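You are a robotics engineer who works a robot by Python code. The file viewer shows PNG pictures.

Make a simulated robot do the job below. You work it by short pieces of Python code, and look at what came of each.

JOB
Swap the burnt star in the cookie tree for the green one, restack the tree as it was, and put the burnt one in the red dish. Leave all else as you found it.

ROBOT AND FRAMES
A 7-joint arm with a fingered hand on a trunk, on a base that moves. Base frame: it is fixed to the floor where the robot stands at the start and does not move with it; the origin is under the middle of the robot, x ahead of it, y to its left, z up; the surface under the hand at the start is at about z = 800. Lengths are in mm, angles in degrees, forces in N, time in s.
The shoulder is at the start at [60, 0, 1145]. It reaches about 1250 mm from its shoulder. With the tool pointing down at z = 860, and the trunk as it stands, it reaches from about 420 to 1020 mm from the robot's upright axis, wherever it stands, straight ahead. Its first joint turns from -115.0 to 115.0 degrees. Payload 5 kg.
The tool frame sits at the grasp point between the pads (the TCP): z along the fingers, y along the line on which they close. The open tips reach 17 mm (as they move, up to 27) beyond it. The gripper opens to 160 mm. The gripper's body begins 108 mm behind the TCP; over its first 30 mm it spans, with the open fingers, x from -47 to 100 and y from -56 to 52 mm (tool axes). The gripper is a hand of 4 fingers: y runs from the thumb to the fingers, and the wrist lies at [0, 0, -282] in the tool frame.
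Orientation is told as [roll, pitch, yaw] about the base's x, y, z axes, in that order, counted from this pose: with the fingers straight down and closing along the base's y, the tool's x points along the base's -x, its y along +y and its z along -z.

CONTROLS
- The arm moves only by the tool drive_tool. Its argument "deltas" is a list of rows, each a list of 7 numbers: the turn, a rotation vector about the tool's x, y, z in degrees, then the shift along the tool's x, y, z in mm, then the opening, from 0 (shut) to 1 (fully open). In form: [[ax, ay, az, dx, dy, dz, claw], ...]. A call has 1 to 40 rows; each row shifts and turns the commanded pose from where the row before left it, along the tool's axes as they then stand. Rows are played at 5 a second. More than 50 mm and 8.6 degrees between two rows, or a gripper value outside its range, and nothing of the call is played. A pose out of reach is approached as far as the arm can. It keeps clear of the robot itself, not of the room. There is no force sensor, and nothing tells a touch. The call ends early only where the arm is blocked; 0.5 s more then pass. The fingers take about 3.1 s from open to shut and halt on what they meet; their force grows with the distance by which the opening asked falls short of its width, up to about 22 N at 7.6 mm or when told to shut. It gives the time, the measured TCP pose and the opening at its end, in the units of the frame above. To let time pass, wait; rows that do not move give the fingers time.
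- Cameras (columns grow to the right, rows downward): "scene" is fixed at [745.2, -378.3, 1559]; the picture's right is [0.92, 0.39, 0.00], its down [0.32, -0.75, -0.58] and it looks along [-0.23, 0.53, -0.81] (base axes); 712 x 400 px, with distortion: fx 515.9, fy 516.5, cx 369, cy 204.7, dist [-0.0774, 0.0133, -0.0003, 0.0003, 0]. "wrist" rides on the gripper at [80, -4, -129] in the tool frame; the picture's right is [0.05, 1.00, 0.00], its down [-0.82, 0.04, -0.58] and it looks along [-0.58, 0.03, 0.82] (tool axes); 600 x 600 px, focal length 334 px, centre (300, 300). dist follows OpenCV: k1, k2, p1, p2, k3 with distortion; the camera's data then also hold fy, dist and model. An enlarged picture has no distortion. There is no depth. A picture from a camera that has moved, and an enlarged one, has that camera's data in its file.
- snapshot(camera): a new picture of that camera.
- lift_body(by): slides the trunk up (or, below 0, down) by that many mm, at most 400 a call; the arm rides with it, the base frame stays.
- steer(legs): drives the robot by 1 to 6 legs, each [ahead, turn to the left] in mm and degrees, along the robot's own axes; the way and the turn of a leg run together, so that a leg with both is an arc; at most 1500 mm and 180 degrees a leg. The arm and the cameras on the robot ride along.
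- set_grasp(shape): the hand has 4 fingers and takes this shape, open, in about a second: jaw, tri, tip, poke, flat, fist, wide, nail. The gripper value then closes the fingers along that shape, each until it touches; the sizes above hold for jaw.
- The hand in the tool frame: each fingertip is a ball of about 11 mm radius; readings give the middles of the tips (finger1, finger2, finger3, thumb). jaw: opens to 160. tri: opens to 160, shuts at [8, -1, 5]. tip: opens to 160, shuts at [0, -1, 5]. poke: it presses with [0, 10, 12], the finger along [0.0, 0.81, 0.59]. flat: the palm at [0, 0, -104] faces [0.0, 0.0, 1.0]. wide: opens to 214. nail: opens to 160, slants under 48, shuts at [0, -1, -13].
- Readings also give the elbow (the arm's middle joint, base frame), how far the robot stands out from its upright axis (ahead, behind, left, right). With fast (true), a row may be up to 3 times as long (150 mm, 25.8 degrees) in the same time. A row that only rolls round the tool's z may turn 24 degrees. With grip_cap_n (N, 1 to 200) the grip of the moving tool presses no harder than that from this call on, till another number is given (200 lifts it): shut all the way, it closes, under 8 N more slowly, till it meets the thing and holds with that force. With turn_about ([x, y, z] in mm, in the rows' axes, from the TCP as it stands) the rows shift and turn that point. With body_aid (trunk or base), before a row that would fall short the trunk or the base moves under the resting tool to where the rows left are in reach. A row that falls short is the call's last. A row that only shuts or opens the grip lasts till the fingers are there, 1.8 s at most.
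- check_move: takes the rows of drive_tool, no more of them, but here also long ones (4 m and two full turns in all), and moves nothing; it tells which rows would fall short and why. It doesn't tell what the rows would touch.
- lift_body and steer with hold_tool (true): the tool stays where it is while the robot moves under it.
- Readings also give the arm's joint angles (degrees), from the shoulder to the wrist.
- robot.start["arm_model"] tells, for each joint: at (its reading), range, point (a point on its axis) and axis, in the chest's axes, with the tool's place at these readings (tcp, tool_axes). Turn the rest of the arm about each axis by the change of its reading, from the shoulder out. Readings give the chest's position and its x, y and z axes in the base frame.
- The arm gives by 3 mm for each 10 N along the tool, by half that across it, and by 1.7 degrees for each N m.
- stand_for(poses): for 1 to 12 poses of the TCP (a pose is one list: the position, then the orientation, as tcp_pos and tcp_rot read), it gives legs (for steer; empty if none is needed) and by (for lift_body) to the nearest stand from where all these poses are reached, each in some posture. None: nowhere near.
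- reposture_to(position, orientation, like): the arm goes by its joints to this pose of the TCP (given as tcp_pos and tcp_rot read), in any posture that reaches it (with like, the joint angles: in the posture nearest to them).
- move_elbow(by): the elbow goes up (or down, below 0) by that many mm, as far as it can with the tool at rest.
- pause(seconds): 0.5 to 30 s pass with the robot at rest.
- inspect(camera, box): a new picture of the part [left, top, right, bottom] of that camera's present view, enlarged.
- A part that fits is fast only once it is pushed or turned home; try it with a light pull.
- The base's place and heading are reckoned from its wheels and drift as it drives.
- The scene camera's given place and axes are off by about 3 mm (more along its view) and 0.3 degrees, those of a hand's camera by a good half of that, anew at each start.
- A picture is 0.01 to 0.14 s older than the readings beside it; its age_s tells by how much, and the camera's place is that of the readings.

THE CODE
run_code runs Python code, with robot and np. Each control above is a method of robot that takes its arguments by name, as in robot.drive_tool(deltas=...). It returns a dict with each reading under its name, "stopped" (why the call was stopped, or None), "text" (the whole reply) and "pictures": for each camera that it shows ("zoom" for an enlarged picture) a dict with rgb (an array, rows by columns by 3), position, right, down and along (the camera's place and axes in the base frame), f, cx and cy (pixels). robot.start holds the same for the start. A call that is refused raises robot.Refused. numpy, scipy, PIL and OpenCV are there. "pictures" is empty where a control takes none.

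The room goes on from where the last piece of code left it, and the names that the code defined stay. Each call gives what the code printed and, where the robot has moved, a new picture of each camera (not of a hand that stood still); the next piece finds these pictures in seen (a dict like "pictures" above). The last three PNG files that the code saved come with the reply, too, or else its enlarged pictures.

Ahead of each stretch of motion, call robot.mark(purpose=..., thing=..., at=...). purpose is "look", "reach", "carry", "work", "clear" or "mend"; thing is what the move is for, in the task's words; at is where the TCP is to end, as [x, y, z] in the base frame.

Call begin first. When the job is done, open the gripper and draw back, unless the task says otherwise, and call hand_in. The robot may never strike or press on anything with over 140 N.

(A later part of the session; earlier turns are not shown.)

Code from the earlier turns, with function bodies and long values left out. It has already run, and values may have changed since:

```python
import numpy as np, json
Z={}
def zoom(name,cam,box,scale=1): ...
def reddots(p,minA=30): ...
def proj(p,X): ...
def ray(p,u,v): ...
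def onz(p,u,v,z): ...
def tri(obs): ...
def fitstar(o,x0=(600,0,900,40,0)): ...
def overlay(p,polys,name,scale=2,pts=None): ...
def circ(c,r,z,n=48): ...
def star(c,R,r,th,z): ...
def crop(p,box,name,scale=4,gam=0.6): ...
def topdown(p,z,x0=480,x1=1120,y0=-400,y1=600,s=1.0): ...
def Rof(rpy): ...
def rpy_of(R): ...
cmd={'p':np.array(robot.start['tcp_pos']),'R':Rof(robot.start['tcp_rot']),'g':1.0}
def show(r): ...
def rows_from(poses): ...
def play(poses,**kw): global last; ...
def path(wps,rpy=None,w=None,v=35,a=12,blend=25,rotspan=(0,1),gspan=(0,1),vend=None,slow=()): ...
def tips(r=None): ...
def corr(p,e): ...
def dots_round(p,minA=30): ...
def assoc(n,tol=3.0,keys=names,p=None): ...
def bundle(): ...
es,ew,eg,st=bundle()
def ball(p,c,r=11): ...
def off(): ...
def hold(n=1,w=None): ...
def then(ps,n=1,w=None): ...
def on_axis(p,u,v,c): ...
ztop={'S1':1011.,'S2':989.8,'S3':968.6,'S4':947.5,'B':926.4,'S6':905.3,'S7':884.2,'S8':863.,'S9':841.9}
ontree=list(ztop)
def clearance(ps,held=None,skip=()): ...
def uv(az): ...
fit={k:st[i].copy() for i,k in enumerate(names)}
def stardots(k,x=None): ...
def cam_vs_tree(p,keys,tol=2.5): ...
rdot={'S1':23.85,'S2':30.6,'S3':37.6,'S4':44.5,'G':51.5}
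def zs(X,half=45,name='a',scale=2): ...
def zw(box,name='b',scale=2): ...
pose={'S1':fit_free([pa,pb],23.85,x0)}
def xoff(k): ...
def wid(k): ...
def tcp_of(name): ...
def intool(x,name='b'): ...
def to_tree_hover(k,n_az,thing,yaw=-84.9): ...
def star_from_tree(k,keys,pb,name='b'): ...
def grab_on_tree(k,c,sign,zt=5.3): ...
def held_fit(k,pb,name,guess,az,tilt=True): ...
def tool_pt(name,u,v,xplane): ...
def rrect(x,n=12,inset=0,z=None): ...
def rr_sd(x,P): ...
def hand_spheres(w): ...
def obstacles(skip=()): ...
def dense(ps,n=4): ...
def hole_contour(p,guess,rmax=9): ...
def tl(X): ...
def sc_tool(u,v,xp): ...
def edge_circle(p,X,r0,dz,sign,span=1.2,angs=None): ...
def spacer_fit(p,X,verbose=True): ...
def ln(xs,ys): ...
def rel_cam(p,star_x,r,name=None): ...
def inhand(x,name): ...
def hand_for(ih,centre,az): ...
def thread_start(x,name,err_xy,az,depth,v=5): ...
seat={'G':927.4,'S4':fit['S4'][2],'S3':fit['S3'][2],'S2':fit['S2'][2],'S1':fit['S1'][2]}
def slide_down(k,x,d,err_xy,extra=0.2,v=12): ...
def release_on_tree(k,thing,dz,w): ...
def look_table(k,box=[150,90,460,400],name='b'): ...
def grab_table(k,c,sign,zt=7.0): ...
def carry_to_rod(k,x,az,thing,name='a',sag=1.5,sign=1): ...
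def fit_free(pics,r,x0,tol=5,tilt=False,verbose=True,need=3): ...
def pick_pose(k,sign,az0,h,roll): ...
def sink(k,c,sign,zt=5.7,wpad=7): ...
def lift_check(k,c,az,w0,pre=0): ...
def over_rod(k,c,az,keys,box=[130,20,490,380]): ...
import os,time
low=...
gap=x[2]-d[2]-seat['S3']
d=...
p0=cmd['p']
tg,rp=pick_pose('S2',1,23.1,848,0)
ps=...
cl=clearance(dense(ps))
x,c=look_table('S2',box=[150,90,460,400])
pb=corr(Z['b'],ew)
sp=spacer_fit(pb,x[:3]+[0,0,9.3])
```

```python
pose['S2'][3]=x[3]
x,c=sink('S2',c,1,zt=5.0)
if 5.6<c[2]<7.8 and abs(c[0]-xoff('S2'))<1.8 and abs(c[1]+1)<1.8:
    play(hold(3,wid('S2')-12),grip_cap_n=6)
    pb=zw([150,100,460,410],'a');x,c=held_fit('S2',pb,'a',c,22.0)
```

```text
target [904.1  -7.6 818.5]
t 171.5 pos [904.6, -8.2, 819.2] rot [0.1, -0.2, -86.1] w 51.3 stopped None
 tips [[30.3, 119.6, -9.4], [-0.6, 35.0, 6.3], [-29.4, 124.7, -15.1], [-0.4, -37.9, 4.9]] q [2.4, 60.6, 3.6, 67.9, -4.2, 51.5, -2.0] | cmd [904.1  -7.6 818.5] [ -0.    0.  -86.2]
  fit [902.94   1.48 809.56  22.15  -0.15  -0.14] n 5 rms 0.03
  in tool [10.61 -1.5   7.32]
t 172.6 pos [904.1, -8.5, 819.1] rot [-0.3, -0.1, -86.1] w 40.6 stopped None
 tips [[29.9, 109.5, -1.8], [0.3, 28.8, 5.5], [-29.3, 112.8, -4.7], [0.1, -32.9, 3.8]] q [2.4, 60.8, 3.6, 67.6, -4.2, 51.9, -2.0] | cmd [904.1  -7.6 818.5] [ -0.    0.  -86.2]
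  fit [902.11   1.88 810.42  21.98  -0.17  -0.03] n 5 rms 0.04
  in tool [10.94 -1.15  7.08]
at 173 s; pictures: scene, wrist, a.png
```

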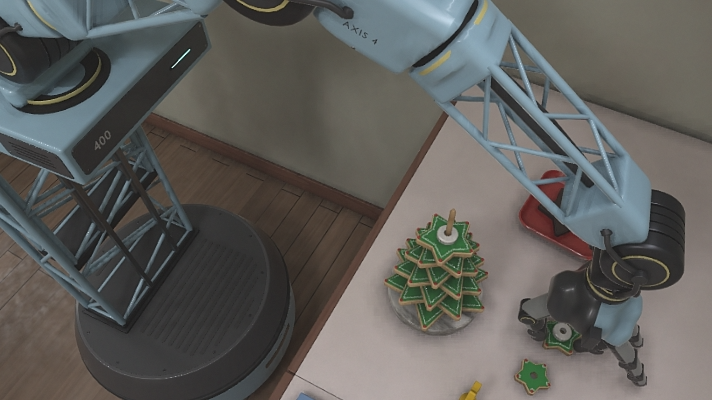

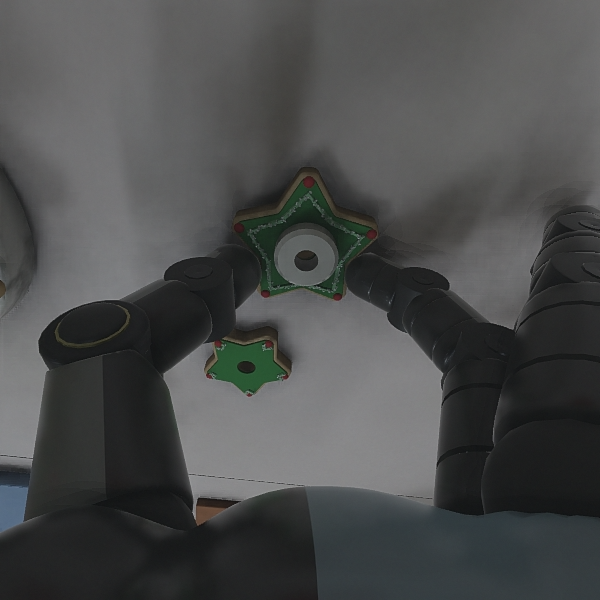

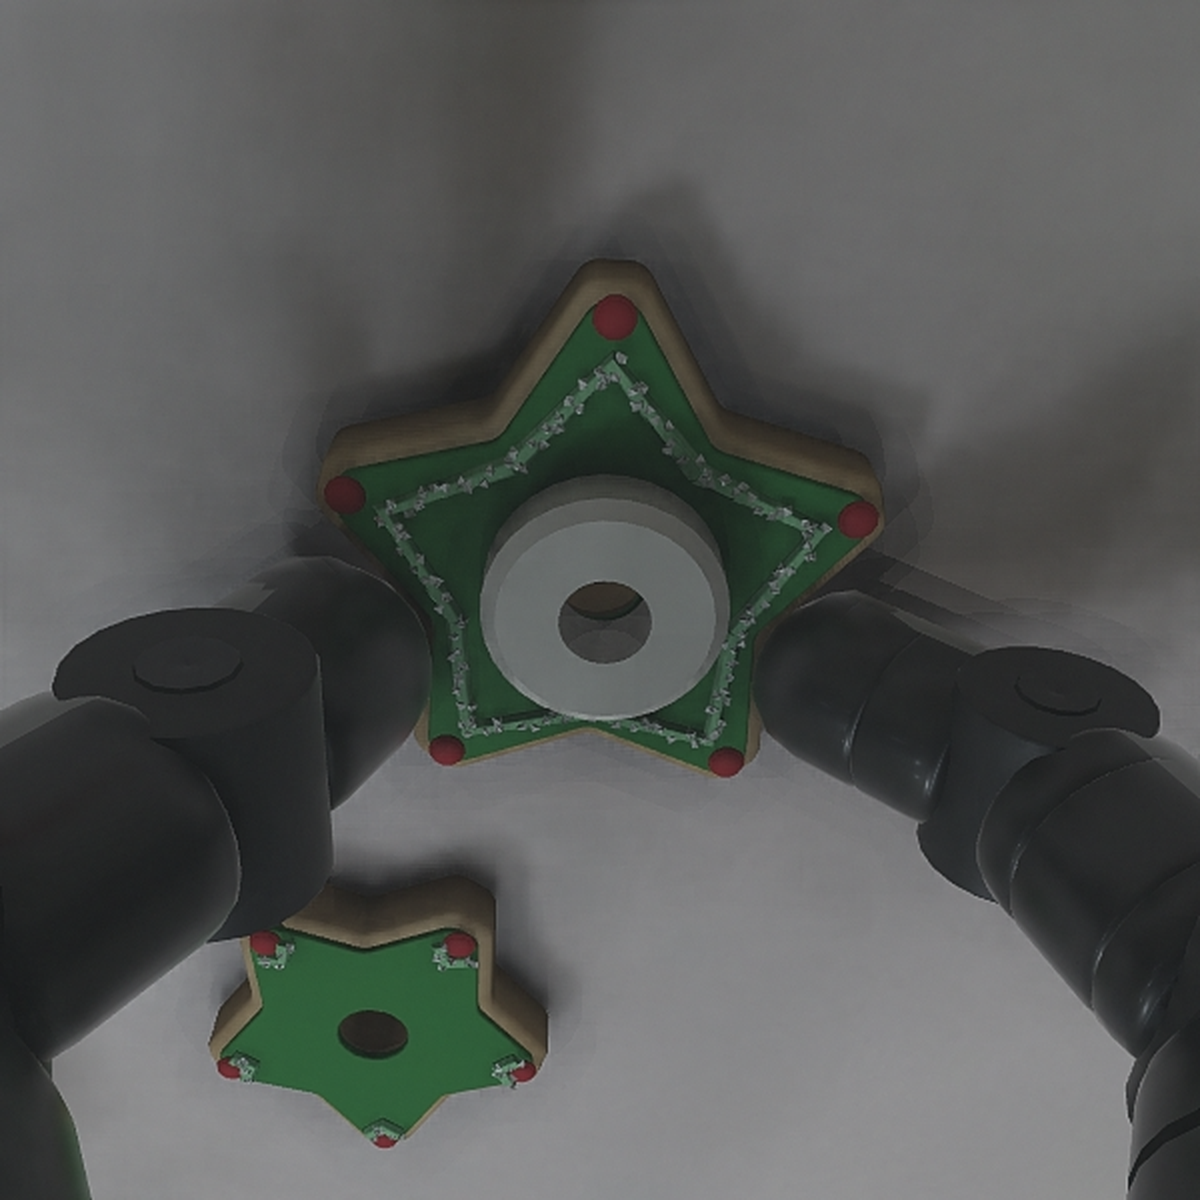

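```python
robot.mark(purpose='carry',thing='second star with its spacer',at=[701,-11,998])
ok,x,c2=lift_check('S2',c,22.0,39.8,pre=3)
if ok:
    time.sleep(0.8)
    pb=zw([150,100,460,410],'a');x,c=held_fit('S2',pb,'a',c2,22.0)
    steady=abs(c[2]-c2[2])<0.35 and np.hypot(x[4],x[5])<2.8 and c[2]<8.2;print('steady',steady)
    if steady:
        ps=carry_to_rod('S2',x,23.1,'second star with its spacer',sag=0.4,sign=1)
        play(ps)
        low=['S3','S4','G','S6','S7','S8','S9']
        x,c,err,d=over_rod('S2',c,23.1,low)
```

```text
t 174.3 pos [904.6, -7.6, 830.0] rot [0.0, -0.2, -86.1] w 39.8 stopped None
 tips [[30.2, 97.3, 4.0], [0.3, 28.8, 5.5], [-29.7, 99.0, 4.0], [-0.6, -32.7, 3.4]] q [2.4, 59.8, 3.6, 67.8, -4.2, 52.5, -2.0] | cmd [904.1  -7.6 832.5] [ -0.    0.  -86.2]
  fit [903.13   1.42 822.3   22.04  -1.52  -0.56] n 5 rms 0.03
  in tool [10.94 -1.06  7.56]
  holds True
  fit [903.14   1.43 822.33  22.06  -1.39  -0.54] n 5 rms 0.03
  in tool [10.94 -1.05  7.54]
steady True
  to [ 702.6  -11.8 1059.3] [ -0.38   1.45 -84.98]
   15 {'rod': (9, 59), 'S1': (20, 0)}
t 177.9 pos [703.1, -12.7, 1056.7] rot [-0.4, 1.5, -84.8] w 39.7 stopped None
 tips [[30.2, 97.3, 4.0], [0.3, 28.8, 5.5], [-29.7, 99.0, 4.0], [-0.6, -32.7, 3.4]] q [5.9, 25.0, 5.3, 101.7, -1.0, 53.9, -5.7] | cmd [ 702.6  -11.8 1059.3] [ -0.4   1.4 -85. ]
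  fit [ 701.19   -1.75 1047.84   23.33   -1.03   -0.56] n 5 rms 0.04
  in tool [10.84 -1.02  8.07]
  tree shift [-0.23  0.03 -0.82] 18 0.1 | rod top minus hole bottom [-0.96  1.17 -5.66] | over seat 58.17
  fit [ 701.32   -1.21 1048.56   23.45] n 3 rms 0.05
  scene: tree [ 0.04 -0.2   0.39] 13 star centre off the rod [-0.72  0.27]
at 178 s; pictures: scene, wrist, b.png, a.png
```

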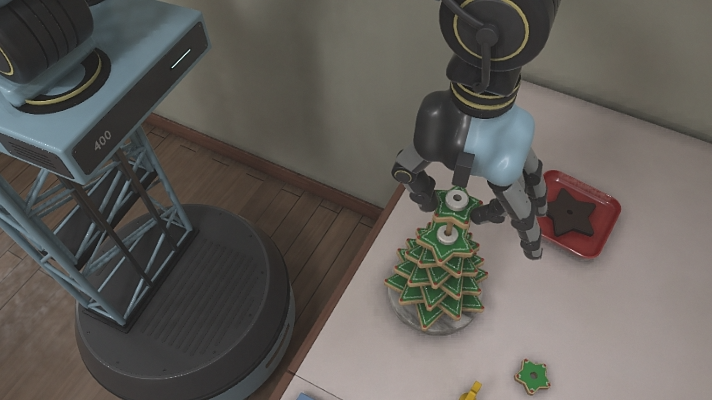

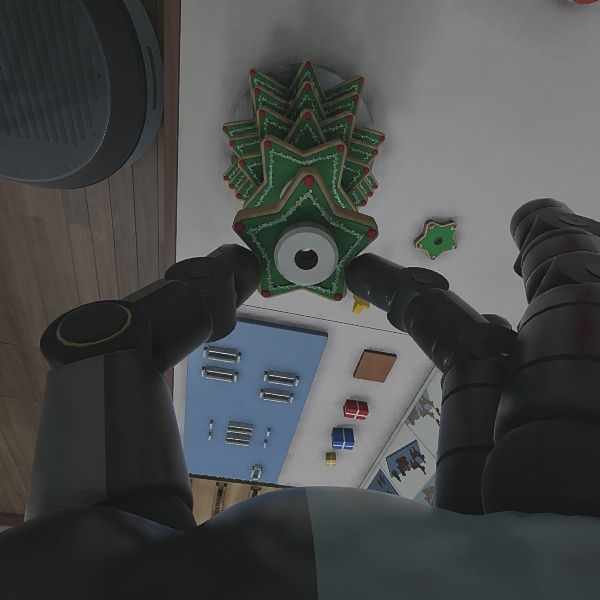

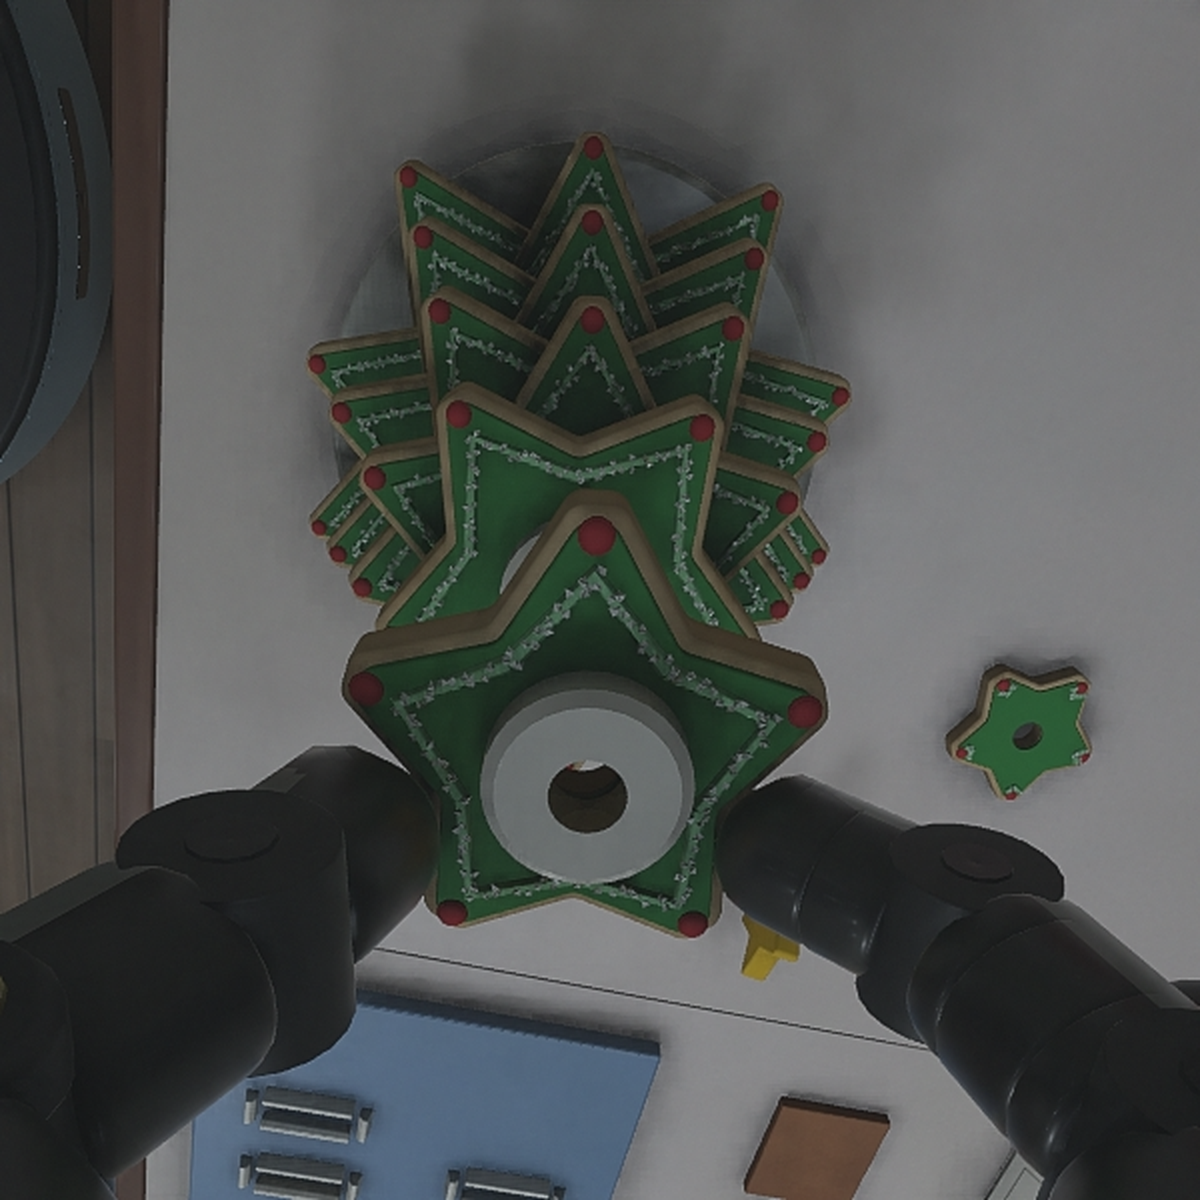

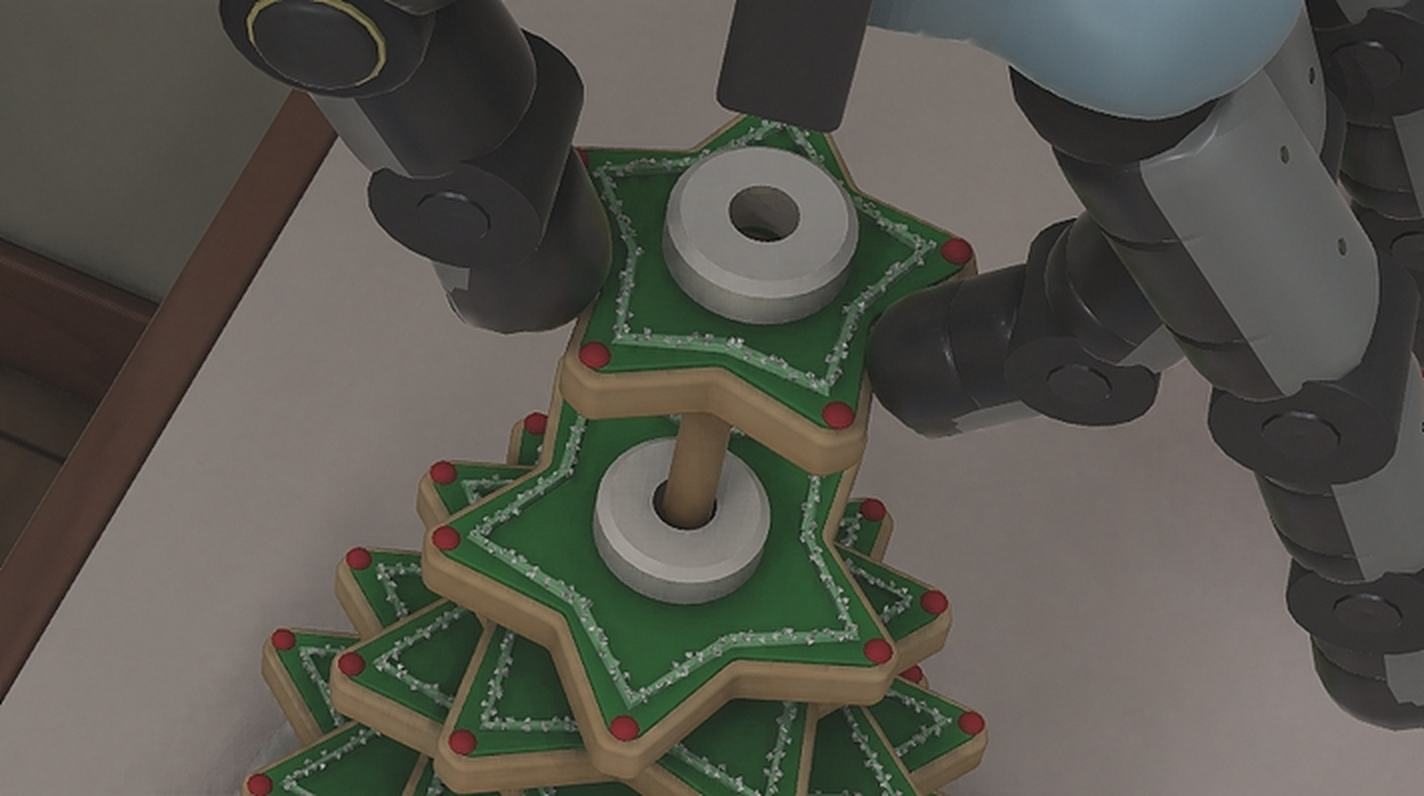

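```python
play(thread_start(x,'b',np.array([-1.0,0.65]),23.1,37,v=4.5))
x,c,err,d=over_rod('S2',c,23.1,low)
```

```text
shift [-0.97  0.5  -0.22] turn [ 1.04  0.56 -0.23]
t 180.0 pos [704.1, -12.4, 1019.9] rot [-0.7, 2.5, -85.3] w 39.9 stopped None
 tips [[30.2, 97.3, 4.0], [0.3, 28.8, 5.5], [-29.7, 99.0, 4.0], [-0.6, -32.7, 3.4]] q [6.3, 27.6, 5.4, 102.9, -0.3, 50.5, -6.1] | cmd [ 701.7  -11.3 1022. ] [ -0.8   2.5 -85.2]
  fit [ 701.95   -1.43 1012.15   22.98    0.05   -0.01] n 5 rms 0.03
  in tool [10.92 -1.1   7.85]
  tree shift [ 0.3  -0.29  0.39] 16 0.1 | rod top minus hole bottom [-1.09  0.31 31.24] | over seat 21.27
  fit [ 701.85   -1.65 1012.99   23.1 ] n 3 rms 0.04
  scene: tree [ 0.11 -0.34  0.55] 9 star centre off the rod [-1.07 -0.36]
at 180 s; pictures: scene, wrist, b.png, a.png
```

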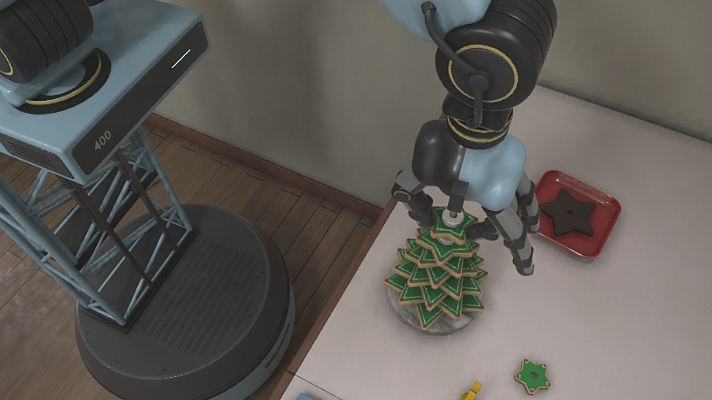

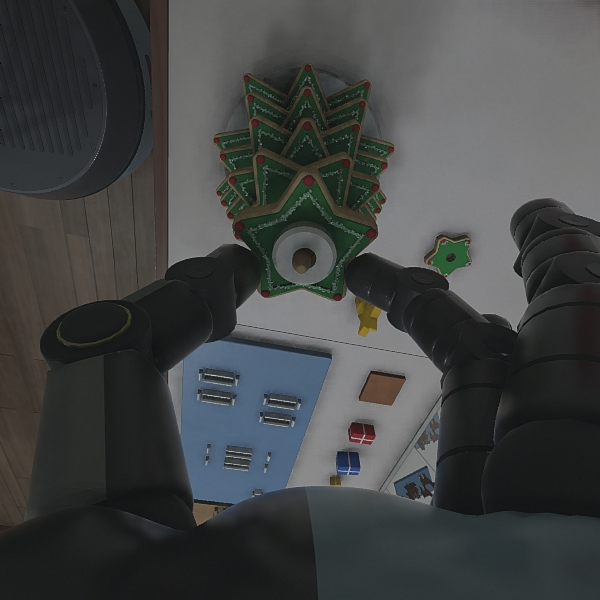

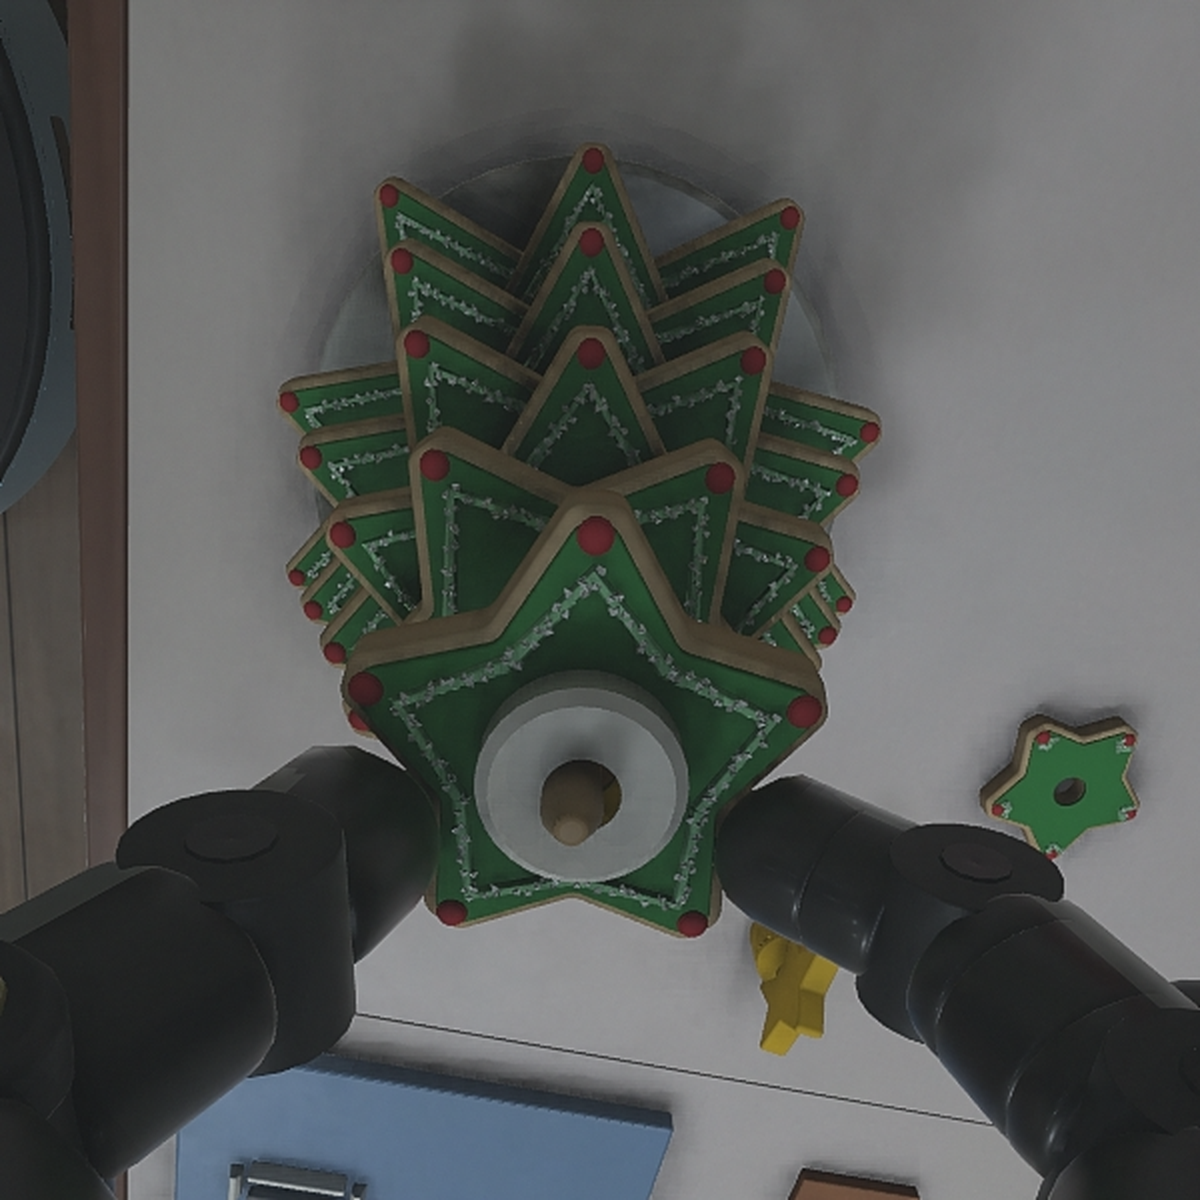

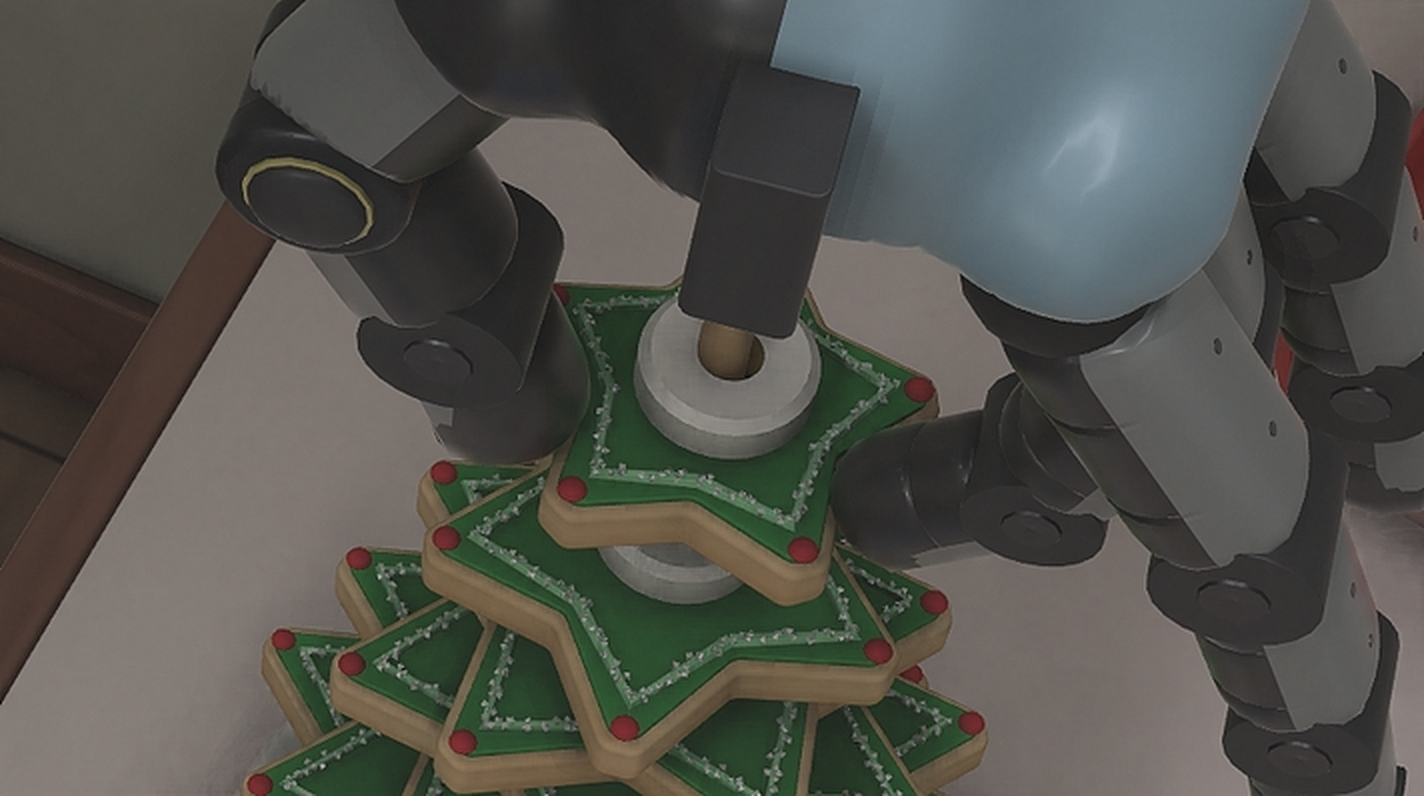

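```python
play(slide_down('S2',x,d,np.array([-1.2,0.1]),extra=0.3))
x,c,err,d=over_rod('S2',c,23.1,low)
gap=x[2]-d[2]-seat['S2']
if gap<1.2 and np.hypot(x[4],x[5])<3:
    release_on_tree('S2','second star with its spacer',max(gap,0) if gap>0.8 else 0,58)
    pb=zw([130,20,490,380],'b');x=fit_free([pb],rdot['S2'],x[:4],tilt=True);d,n,e=cam_vs_tree(pb,low,3.5);print((x[:3]-d).round(2),d,n,e)
```

```text
drop 21.6
t 181.2 pos [700.1, -10.3, 998.3] rot [-0.7, 2.5, -85.3] w 39.9 stopped None
 tips [[30.2, 97.3, 4.0], [0.3, 28.8, 5.5], [-29.7, 99.0, 4.0], [-0.6, -32.7, 3.4]] q [6.2, 28.9, 5.3, 104.0, -0.3, 48.2, -6.0] | cmd [ 700.5  -11.2 1000.5] [ -0.8   2.5 -85.2]
  fit [699.07  -2.52 989.94  22.76  -0.17  -0.22] n 5 rms 0.04
  in tool [10.87 -1.03  7.92]
  tree shift [-0.62 -1.77 -0.38] 19 0.13 | rod top minus hole bottom [ 0.83 -0.03 52.68] | over seat -0.17
  fit [699.93  -0.67 991.38  22.9 ] n 3 rms 0.03
  scene: tree [ 0.13 -0.6   0.98] 12 star centre off the rod [ 0.86 -1.46]
t 182.9 pos [699.9, -10.3, 998.6] rot [-0.7, 2.5, -85.3] w 57.6 stopped None
 tips [[29.7, 120.7, -11.1], [-0.6, 38.7, 6.5], [-29.4, 124.3, -14.0], [-0.8, -41.9, 4.2]] q [6.2, 28.9, 5.3, 104.0, -0.3, 48.2, -6.0] | cmd [ 700.5  -11.2 1000.5] [ -0.8   2.5 -85.2]
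  fit [699.01  -2.65 989.71  22.84  -0.19  -0.33] n 5 rms 0.01
[699.6   -0.91 990.18] [-0.59 -1.74 -0.47] 20 0.13
at 183 s; pictures: scene, wrist, a.png, b.png
```

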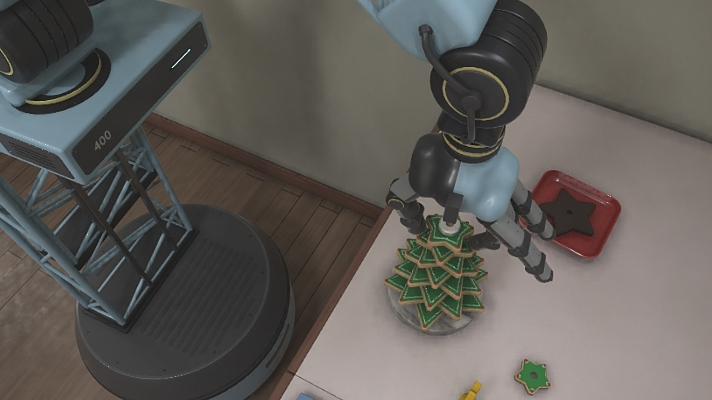

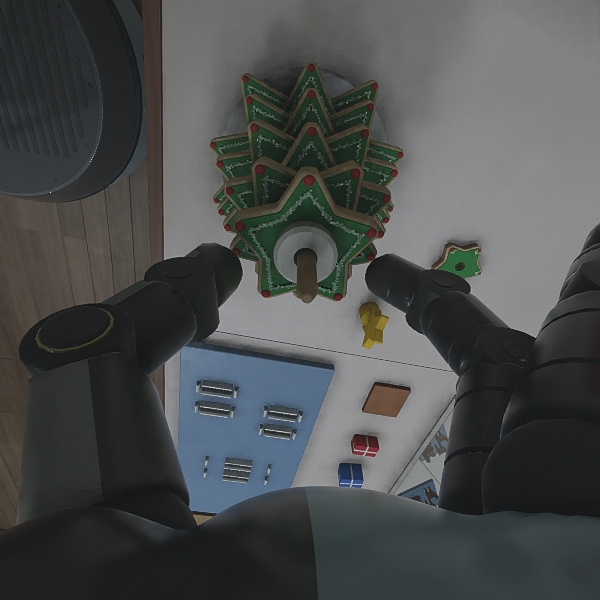

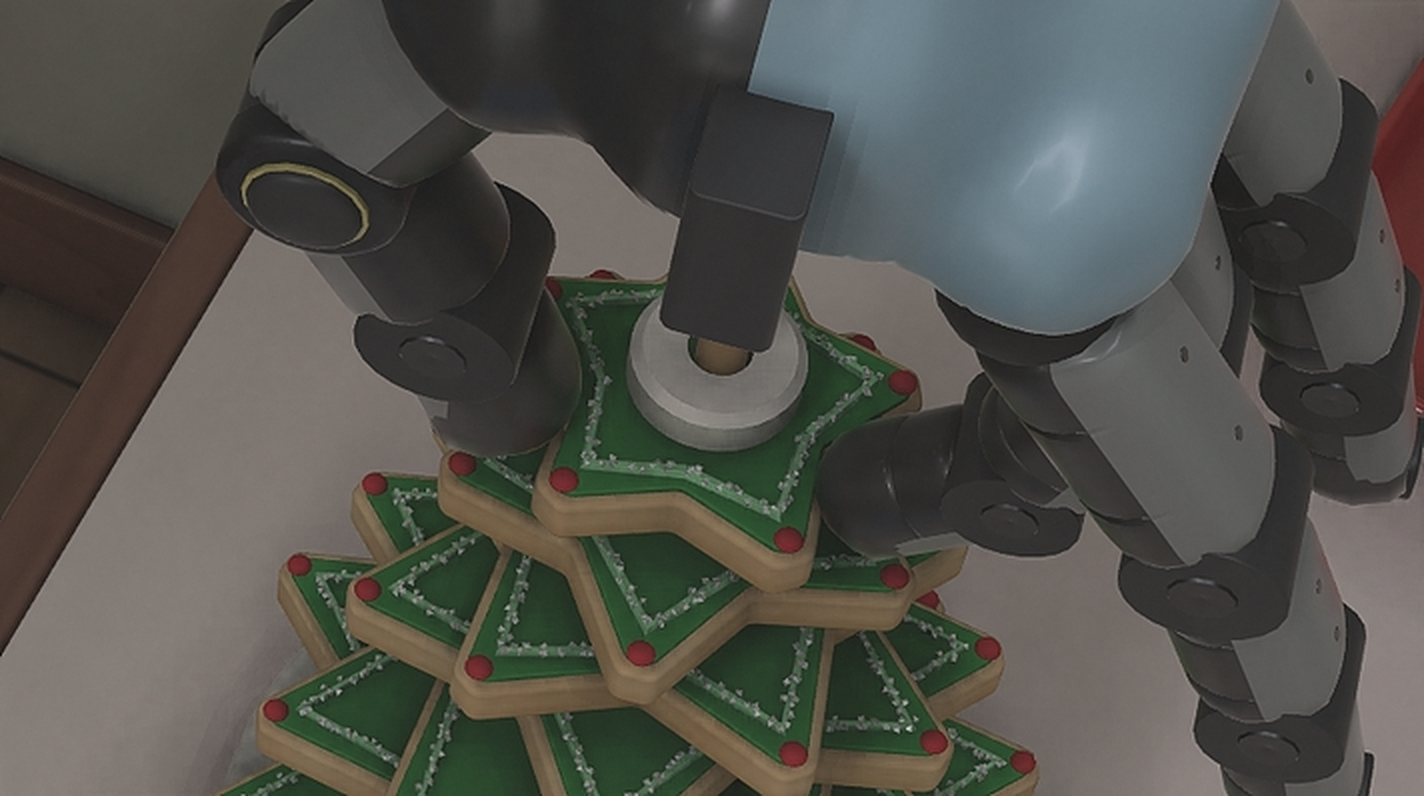

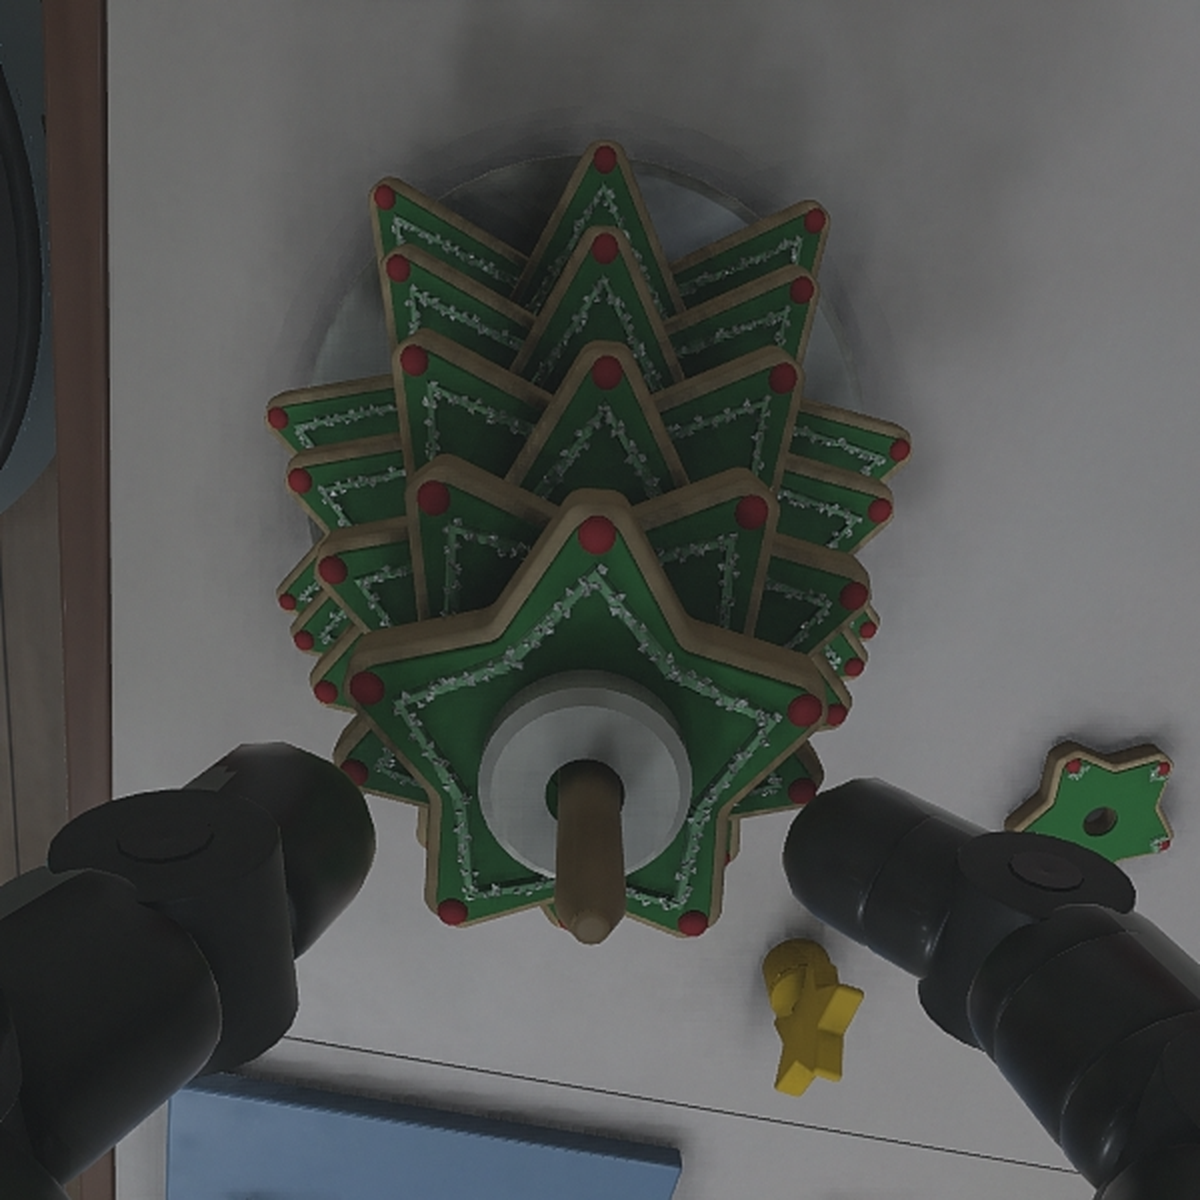

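```python
fit['S2'][:3]=x[:3]-d;fit['S2'][4]+=x[3]-23.1
ontree.append('S2');ztop['sp']+=21.1
p0=cmd['p'];tg,rp=pick_pose('S1',-1,131.1,848,0);print(tg,rp,wid('S1'),xoff('S1'))
ps=path([[p0[0],p0[1],1075],[tg[0],tg[1],1075],tg],rpy=rp,w=wid('S1')+15,v=42,a=12,blend=[35,120],rotspan=(0.22,0.8),gspan=(0.4,0.8))
cl=clearance(dense(ps));print(len(ps),cl)
assert cl['rod'][0]>12 and cl.get('top',(99,))[0]>12
robot.mark(purpose='reach',thing='smallest star',at=[tg[0],tg[1],818])
play(ps)
x,c=look_table('S1',box=[170,150,430,410])
```

```text
[882.86593481 -66.4952415  848.        ] [0, 0, np.float64(-84.29587037867245)] 37.08454982907964 9.761326839377741
14 {'rod': (24, 0), 'sp': (14, 0), 'S4': (34, 0), 'S3': (13, 0), 'S2': (-5, 0), 'S1': (19, 55)}
t 186.2 pos [883.6, -67.2, 845.6] rot [0.0, 0.0, -84.3] w 51.9 stopped None
 tips [[30.3, 124.4, -14.4], [0.6, 36.0, 6.5], [-29.8, 124.9, -14.8], [0.6, -38.6, 4.4]] q [6.9, 56.6, 3.9, 72.5, -4.4, 51.1, -7.7] | cmd [882.9 -66.5 848. ] [ -0.    0.  -84.3]
  fit [877.32 -77.84 811.5  131.95] n 5 rms 0.03
  in tool [-8.95 -5.69 34.8 ] turn off 0.24
at 186 s; pictures: scene, wrist, b.png
```

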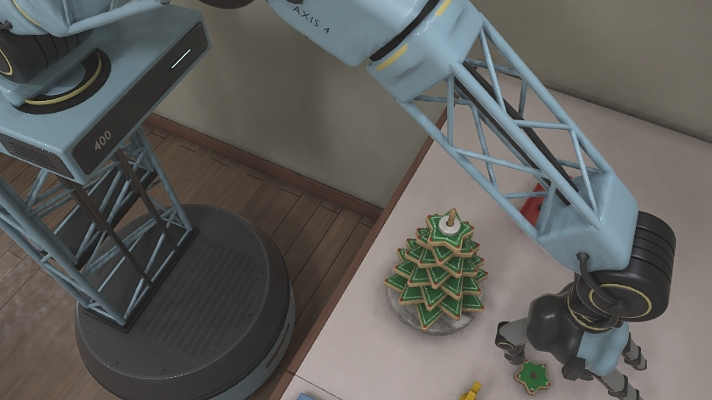

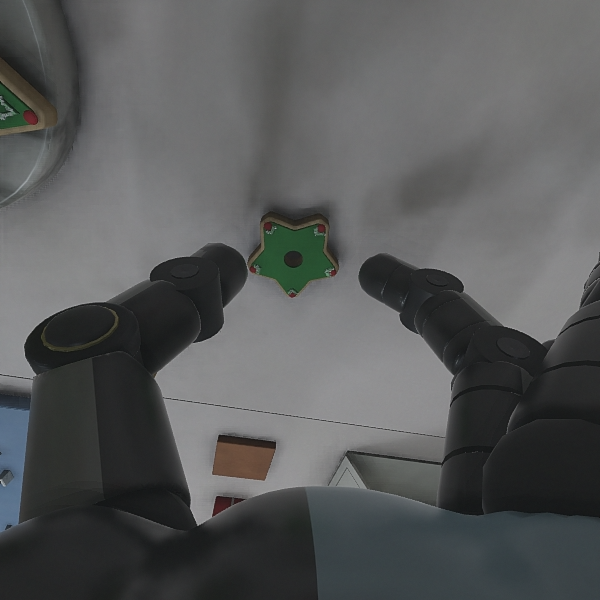

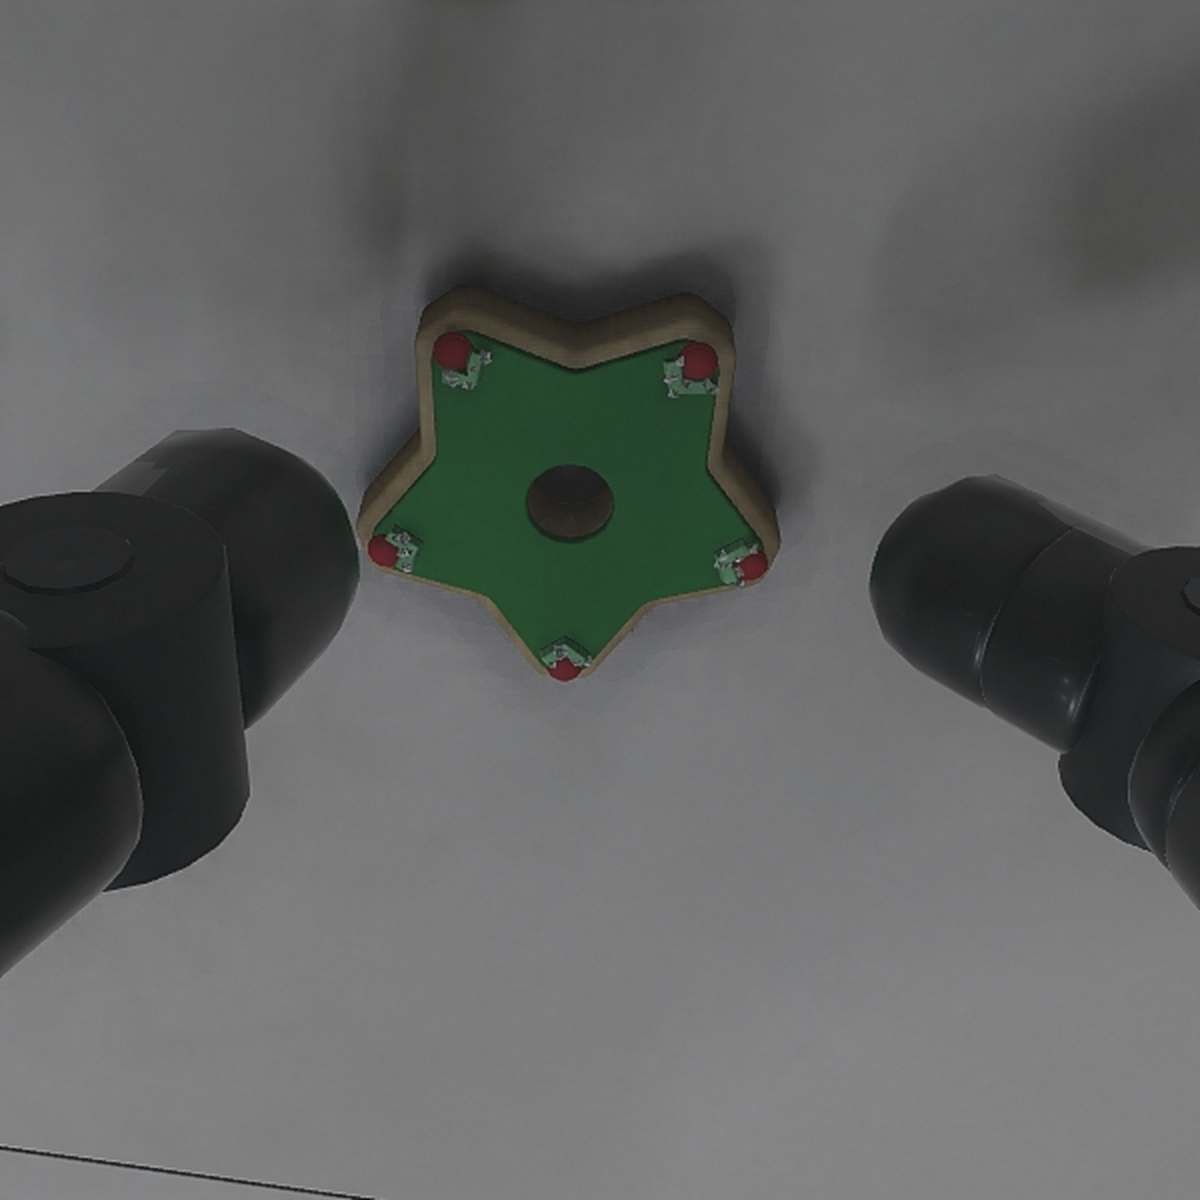

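```python
pose['S1']=x[:4].copy()
tg=cmd['p']+cmd['R']@(c-np.array([-xoff('S1'),-1.2,5.2]));print(tg)
play(path([np.r_[tg[:2],tg[2]+13],tg],w=wid('S1')+7,v=6,a=4,blend=5,slow=[(-4,0,3)],gspan=(0,0.6)))
pb=zw([170,150,430,410],'a');x,c=held_fit('S1',pb,'a',[-xoff('S1'),-1,7],pose['S1'][3])
if 5.6<c[2]<8.4 and abs(c[0]+xoff('S1'))<1.8 and abs(c[1]+1)<1.8:
    play(hold(3,wid('S1')-13),grip_cap_n=6)
    pb=zw([170,150,430,410],'a');x,c=held_fit('S1',pb,'a',c,pose['S1'][3])
```

```text
[878.31752849 -66.13419972 818.4       ]
t 187.9 pos [879.2, -67.1, 819.7] rot [0.0, -0.2, -84.4] w 43.7 stopped None
 tips [[30.0, 123.3, -12.4], [0.3, 31.6, 6.1], [-30.1, 123.7, -13.0], [0.1, -34.4, 3.9]] q [6.8, 58.3, 3.7, 73.0, -4.4, 48.9, -7.5] | cmd [878.3 -66.1 818.4] [ -0.    0.  -84.3]
  fit [879.14 -79.24 809.84 132.12  -0.19  -0.11] n 5 rms 0.03
  in tool [-9.88 -2.24  6.97]
t 189.0 pos [879.0, -67.2, 819.4] rot [-0.3, -0.2, -84.3] w 33.0 stopped None
 tips [[30.0, 117.5, -7.8], [0.1, 24.3, 5.8], [-30.0, 115.6, -6.4], [0.7, -30.3, 5.0]] q [6.8, 58.3, 3.7, 72.8, -4.4, 49.2, -7.5] | cmd [878.3 -66.1 818.4] [ -0.    0.  -84.3]
  fit [878.98 -78.91 809.83 132.11  -0.56  -0.03] n 5 rms 0.03
  in tool [-10.6   -1.54   7.39]
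at 189 s; pictures: scene, wrist, a.png
```

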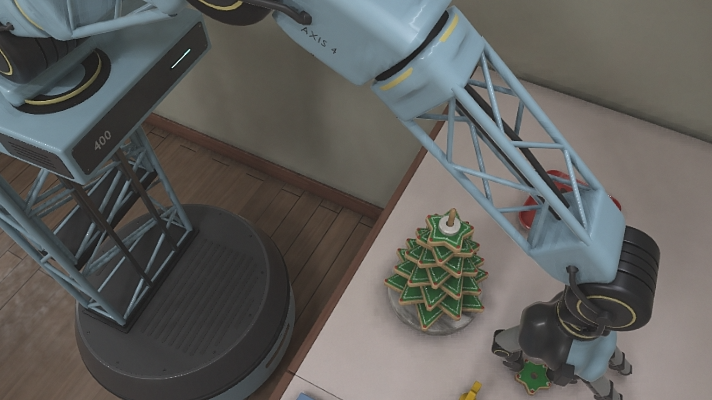

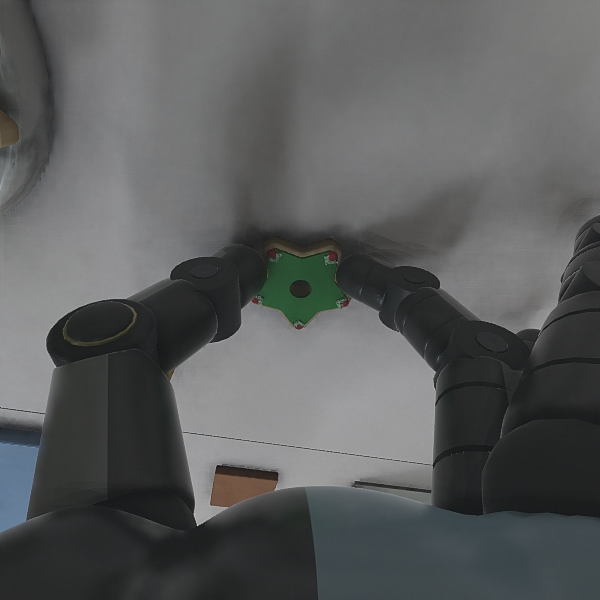

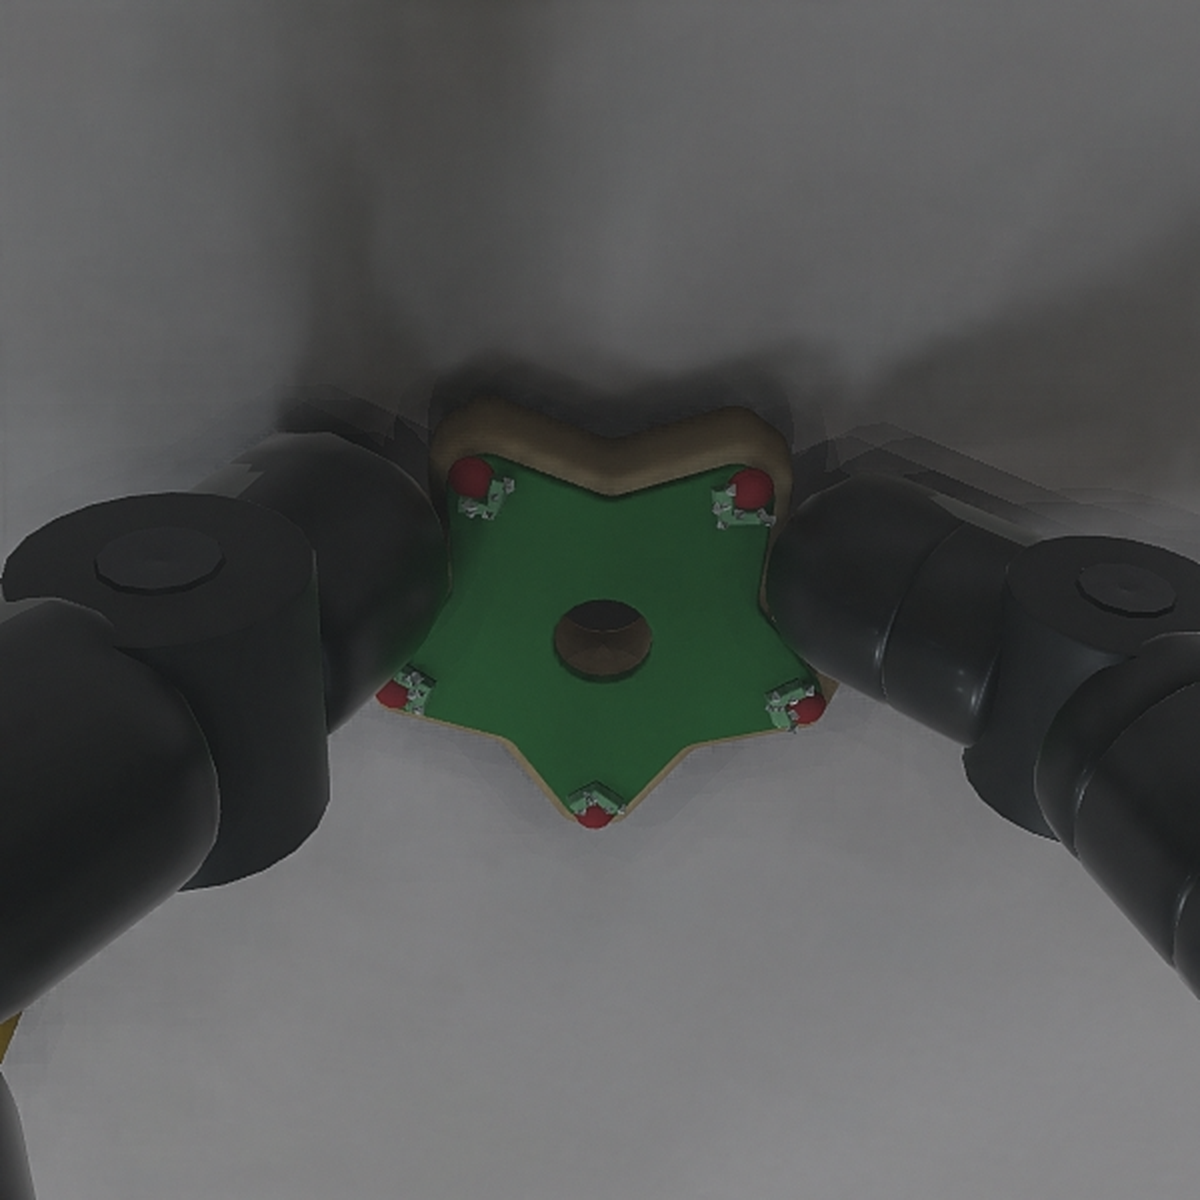

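```python
robot.mark(purpose='carry',thing='smallest star',at=[700,9,1019])
ok,x,c2=lift_check('S1',c,132.1,32.8,pre=3)
if ok:
    time.sleep(0.8)
    pb=zw([150,100,460,410],'a');x,c=held_fit('S1',pb,'a',c2,132.1)
    steady=abs(c[2]-c2[2])<0.35 and np.hypot(x[4],x[5])<2.8 and c[2]<8.4;print('steady',steady)
    if steady:
        ps=carry_to_rod('S1',x,131.1,'smallest star',sag=0.4,sign=-1)
        play(ps)
        low=['S2','S3','S4','G','S6','S7','S8','S9']
        x,c,err,d=over_rod('S1',c,131.1,low)
```

```text
t 190.7 pos [878.6, -67.4, 829.7] rot [0.0, -0.1, -84.3] w 32.0 stopped None
 tips [[29.8, 94.9, 4.2], [0.1, 24.3, 5.8], [-29.7, 94.3, 5.6], [0.7, -30.3, 5.0]] q [6.8, 57.3, 3.8, 73.3, -4.4, 49.5, -7.6] | cmd [878.3 -66.1 832.4] [ -0.    0.  -84.3]
  fit [879.21 -78.89 821.16 132.14  -0.54  -0.17] n 5 rms 0.04
  in tool [-10.79  -1.29   7.89]
  holds True
  fit [879.21 -78.84 821.22 132.16  -0.42  -0.26] n 5 rms 0.04
  in tool [-10.75  -1.28   7.84]
steady True
  to [ 701.    10.  1059.8] [ -0.12  -0.18 -85.41]
   15 {'rod': (9, 59)}
t 194.1 pos [701.9, 10.0, 1057.1] rot [-0.1, -0.1, -85.4] w 31.9 stopped None
 tips [[29.8, 94.9, 4.2], [0.1, 24.3, 5.8], [-29.7, 94.3, 5.6], [-0.3, -29.1, 4.2]] q [2.8, 24.7, 4.8, 102.2, -2.8, 53.2, -1.4] | cmd [ 701.    10.  1059.8] [ -0.1  -0.2 -85.4]
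  fit [ 701.64   -3.24 1049.76  131.22    0.08   -0.94] n 4 rms 0.02
  in tool [-10.63  -1.26   7.84]
  tree shift [-1.08 -1.15  0.75] 25 0.49 | rod top minus hole bottom [-2.34  1.26 -6.01] | over seat 37.13
  fit [ 702.51   -2.47 1051.25  131.22] n 5 rms 0.06
  scene: tree [ 0.12 -0.33  0.81] 13 star centre off the rod [-1.63 -0.35]
at 194 s; pictures: scene, wrist, b.png, a.png
```

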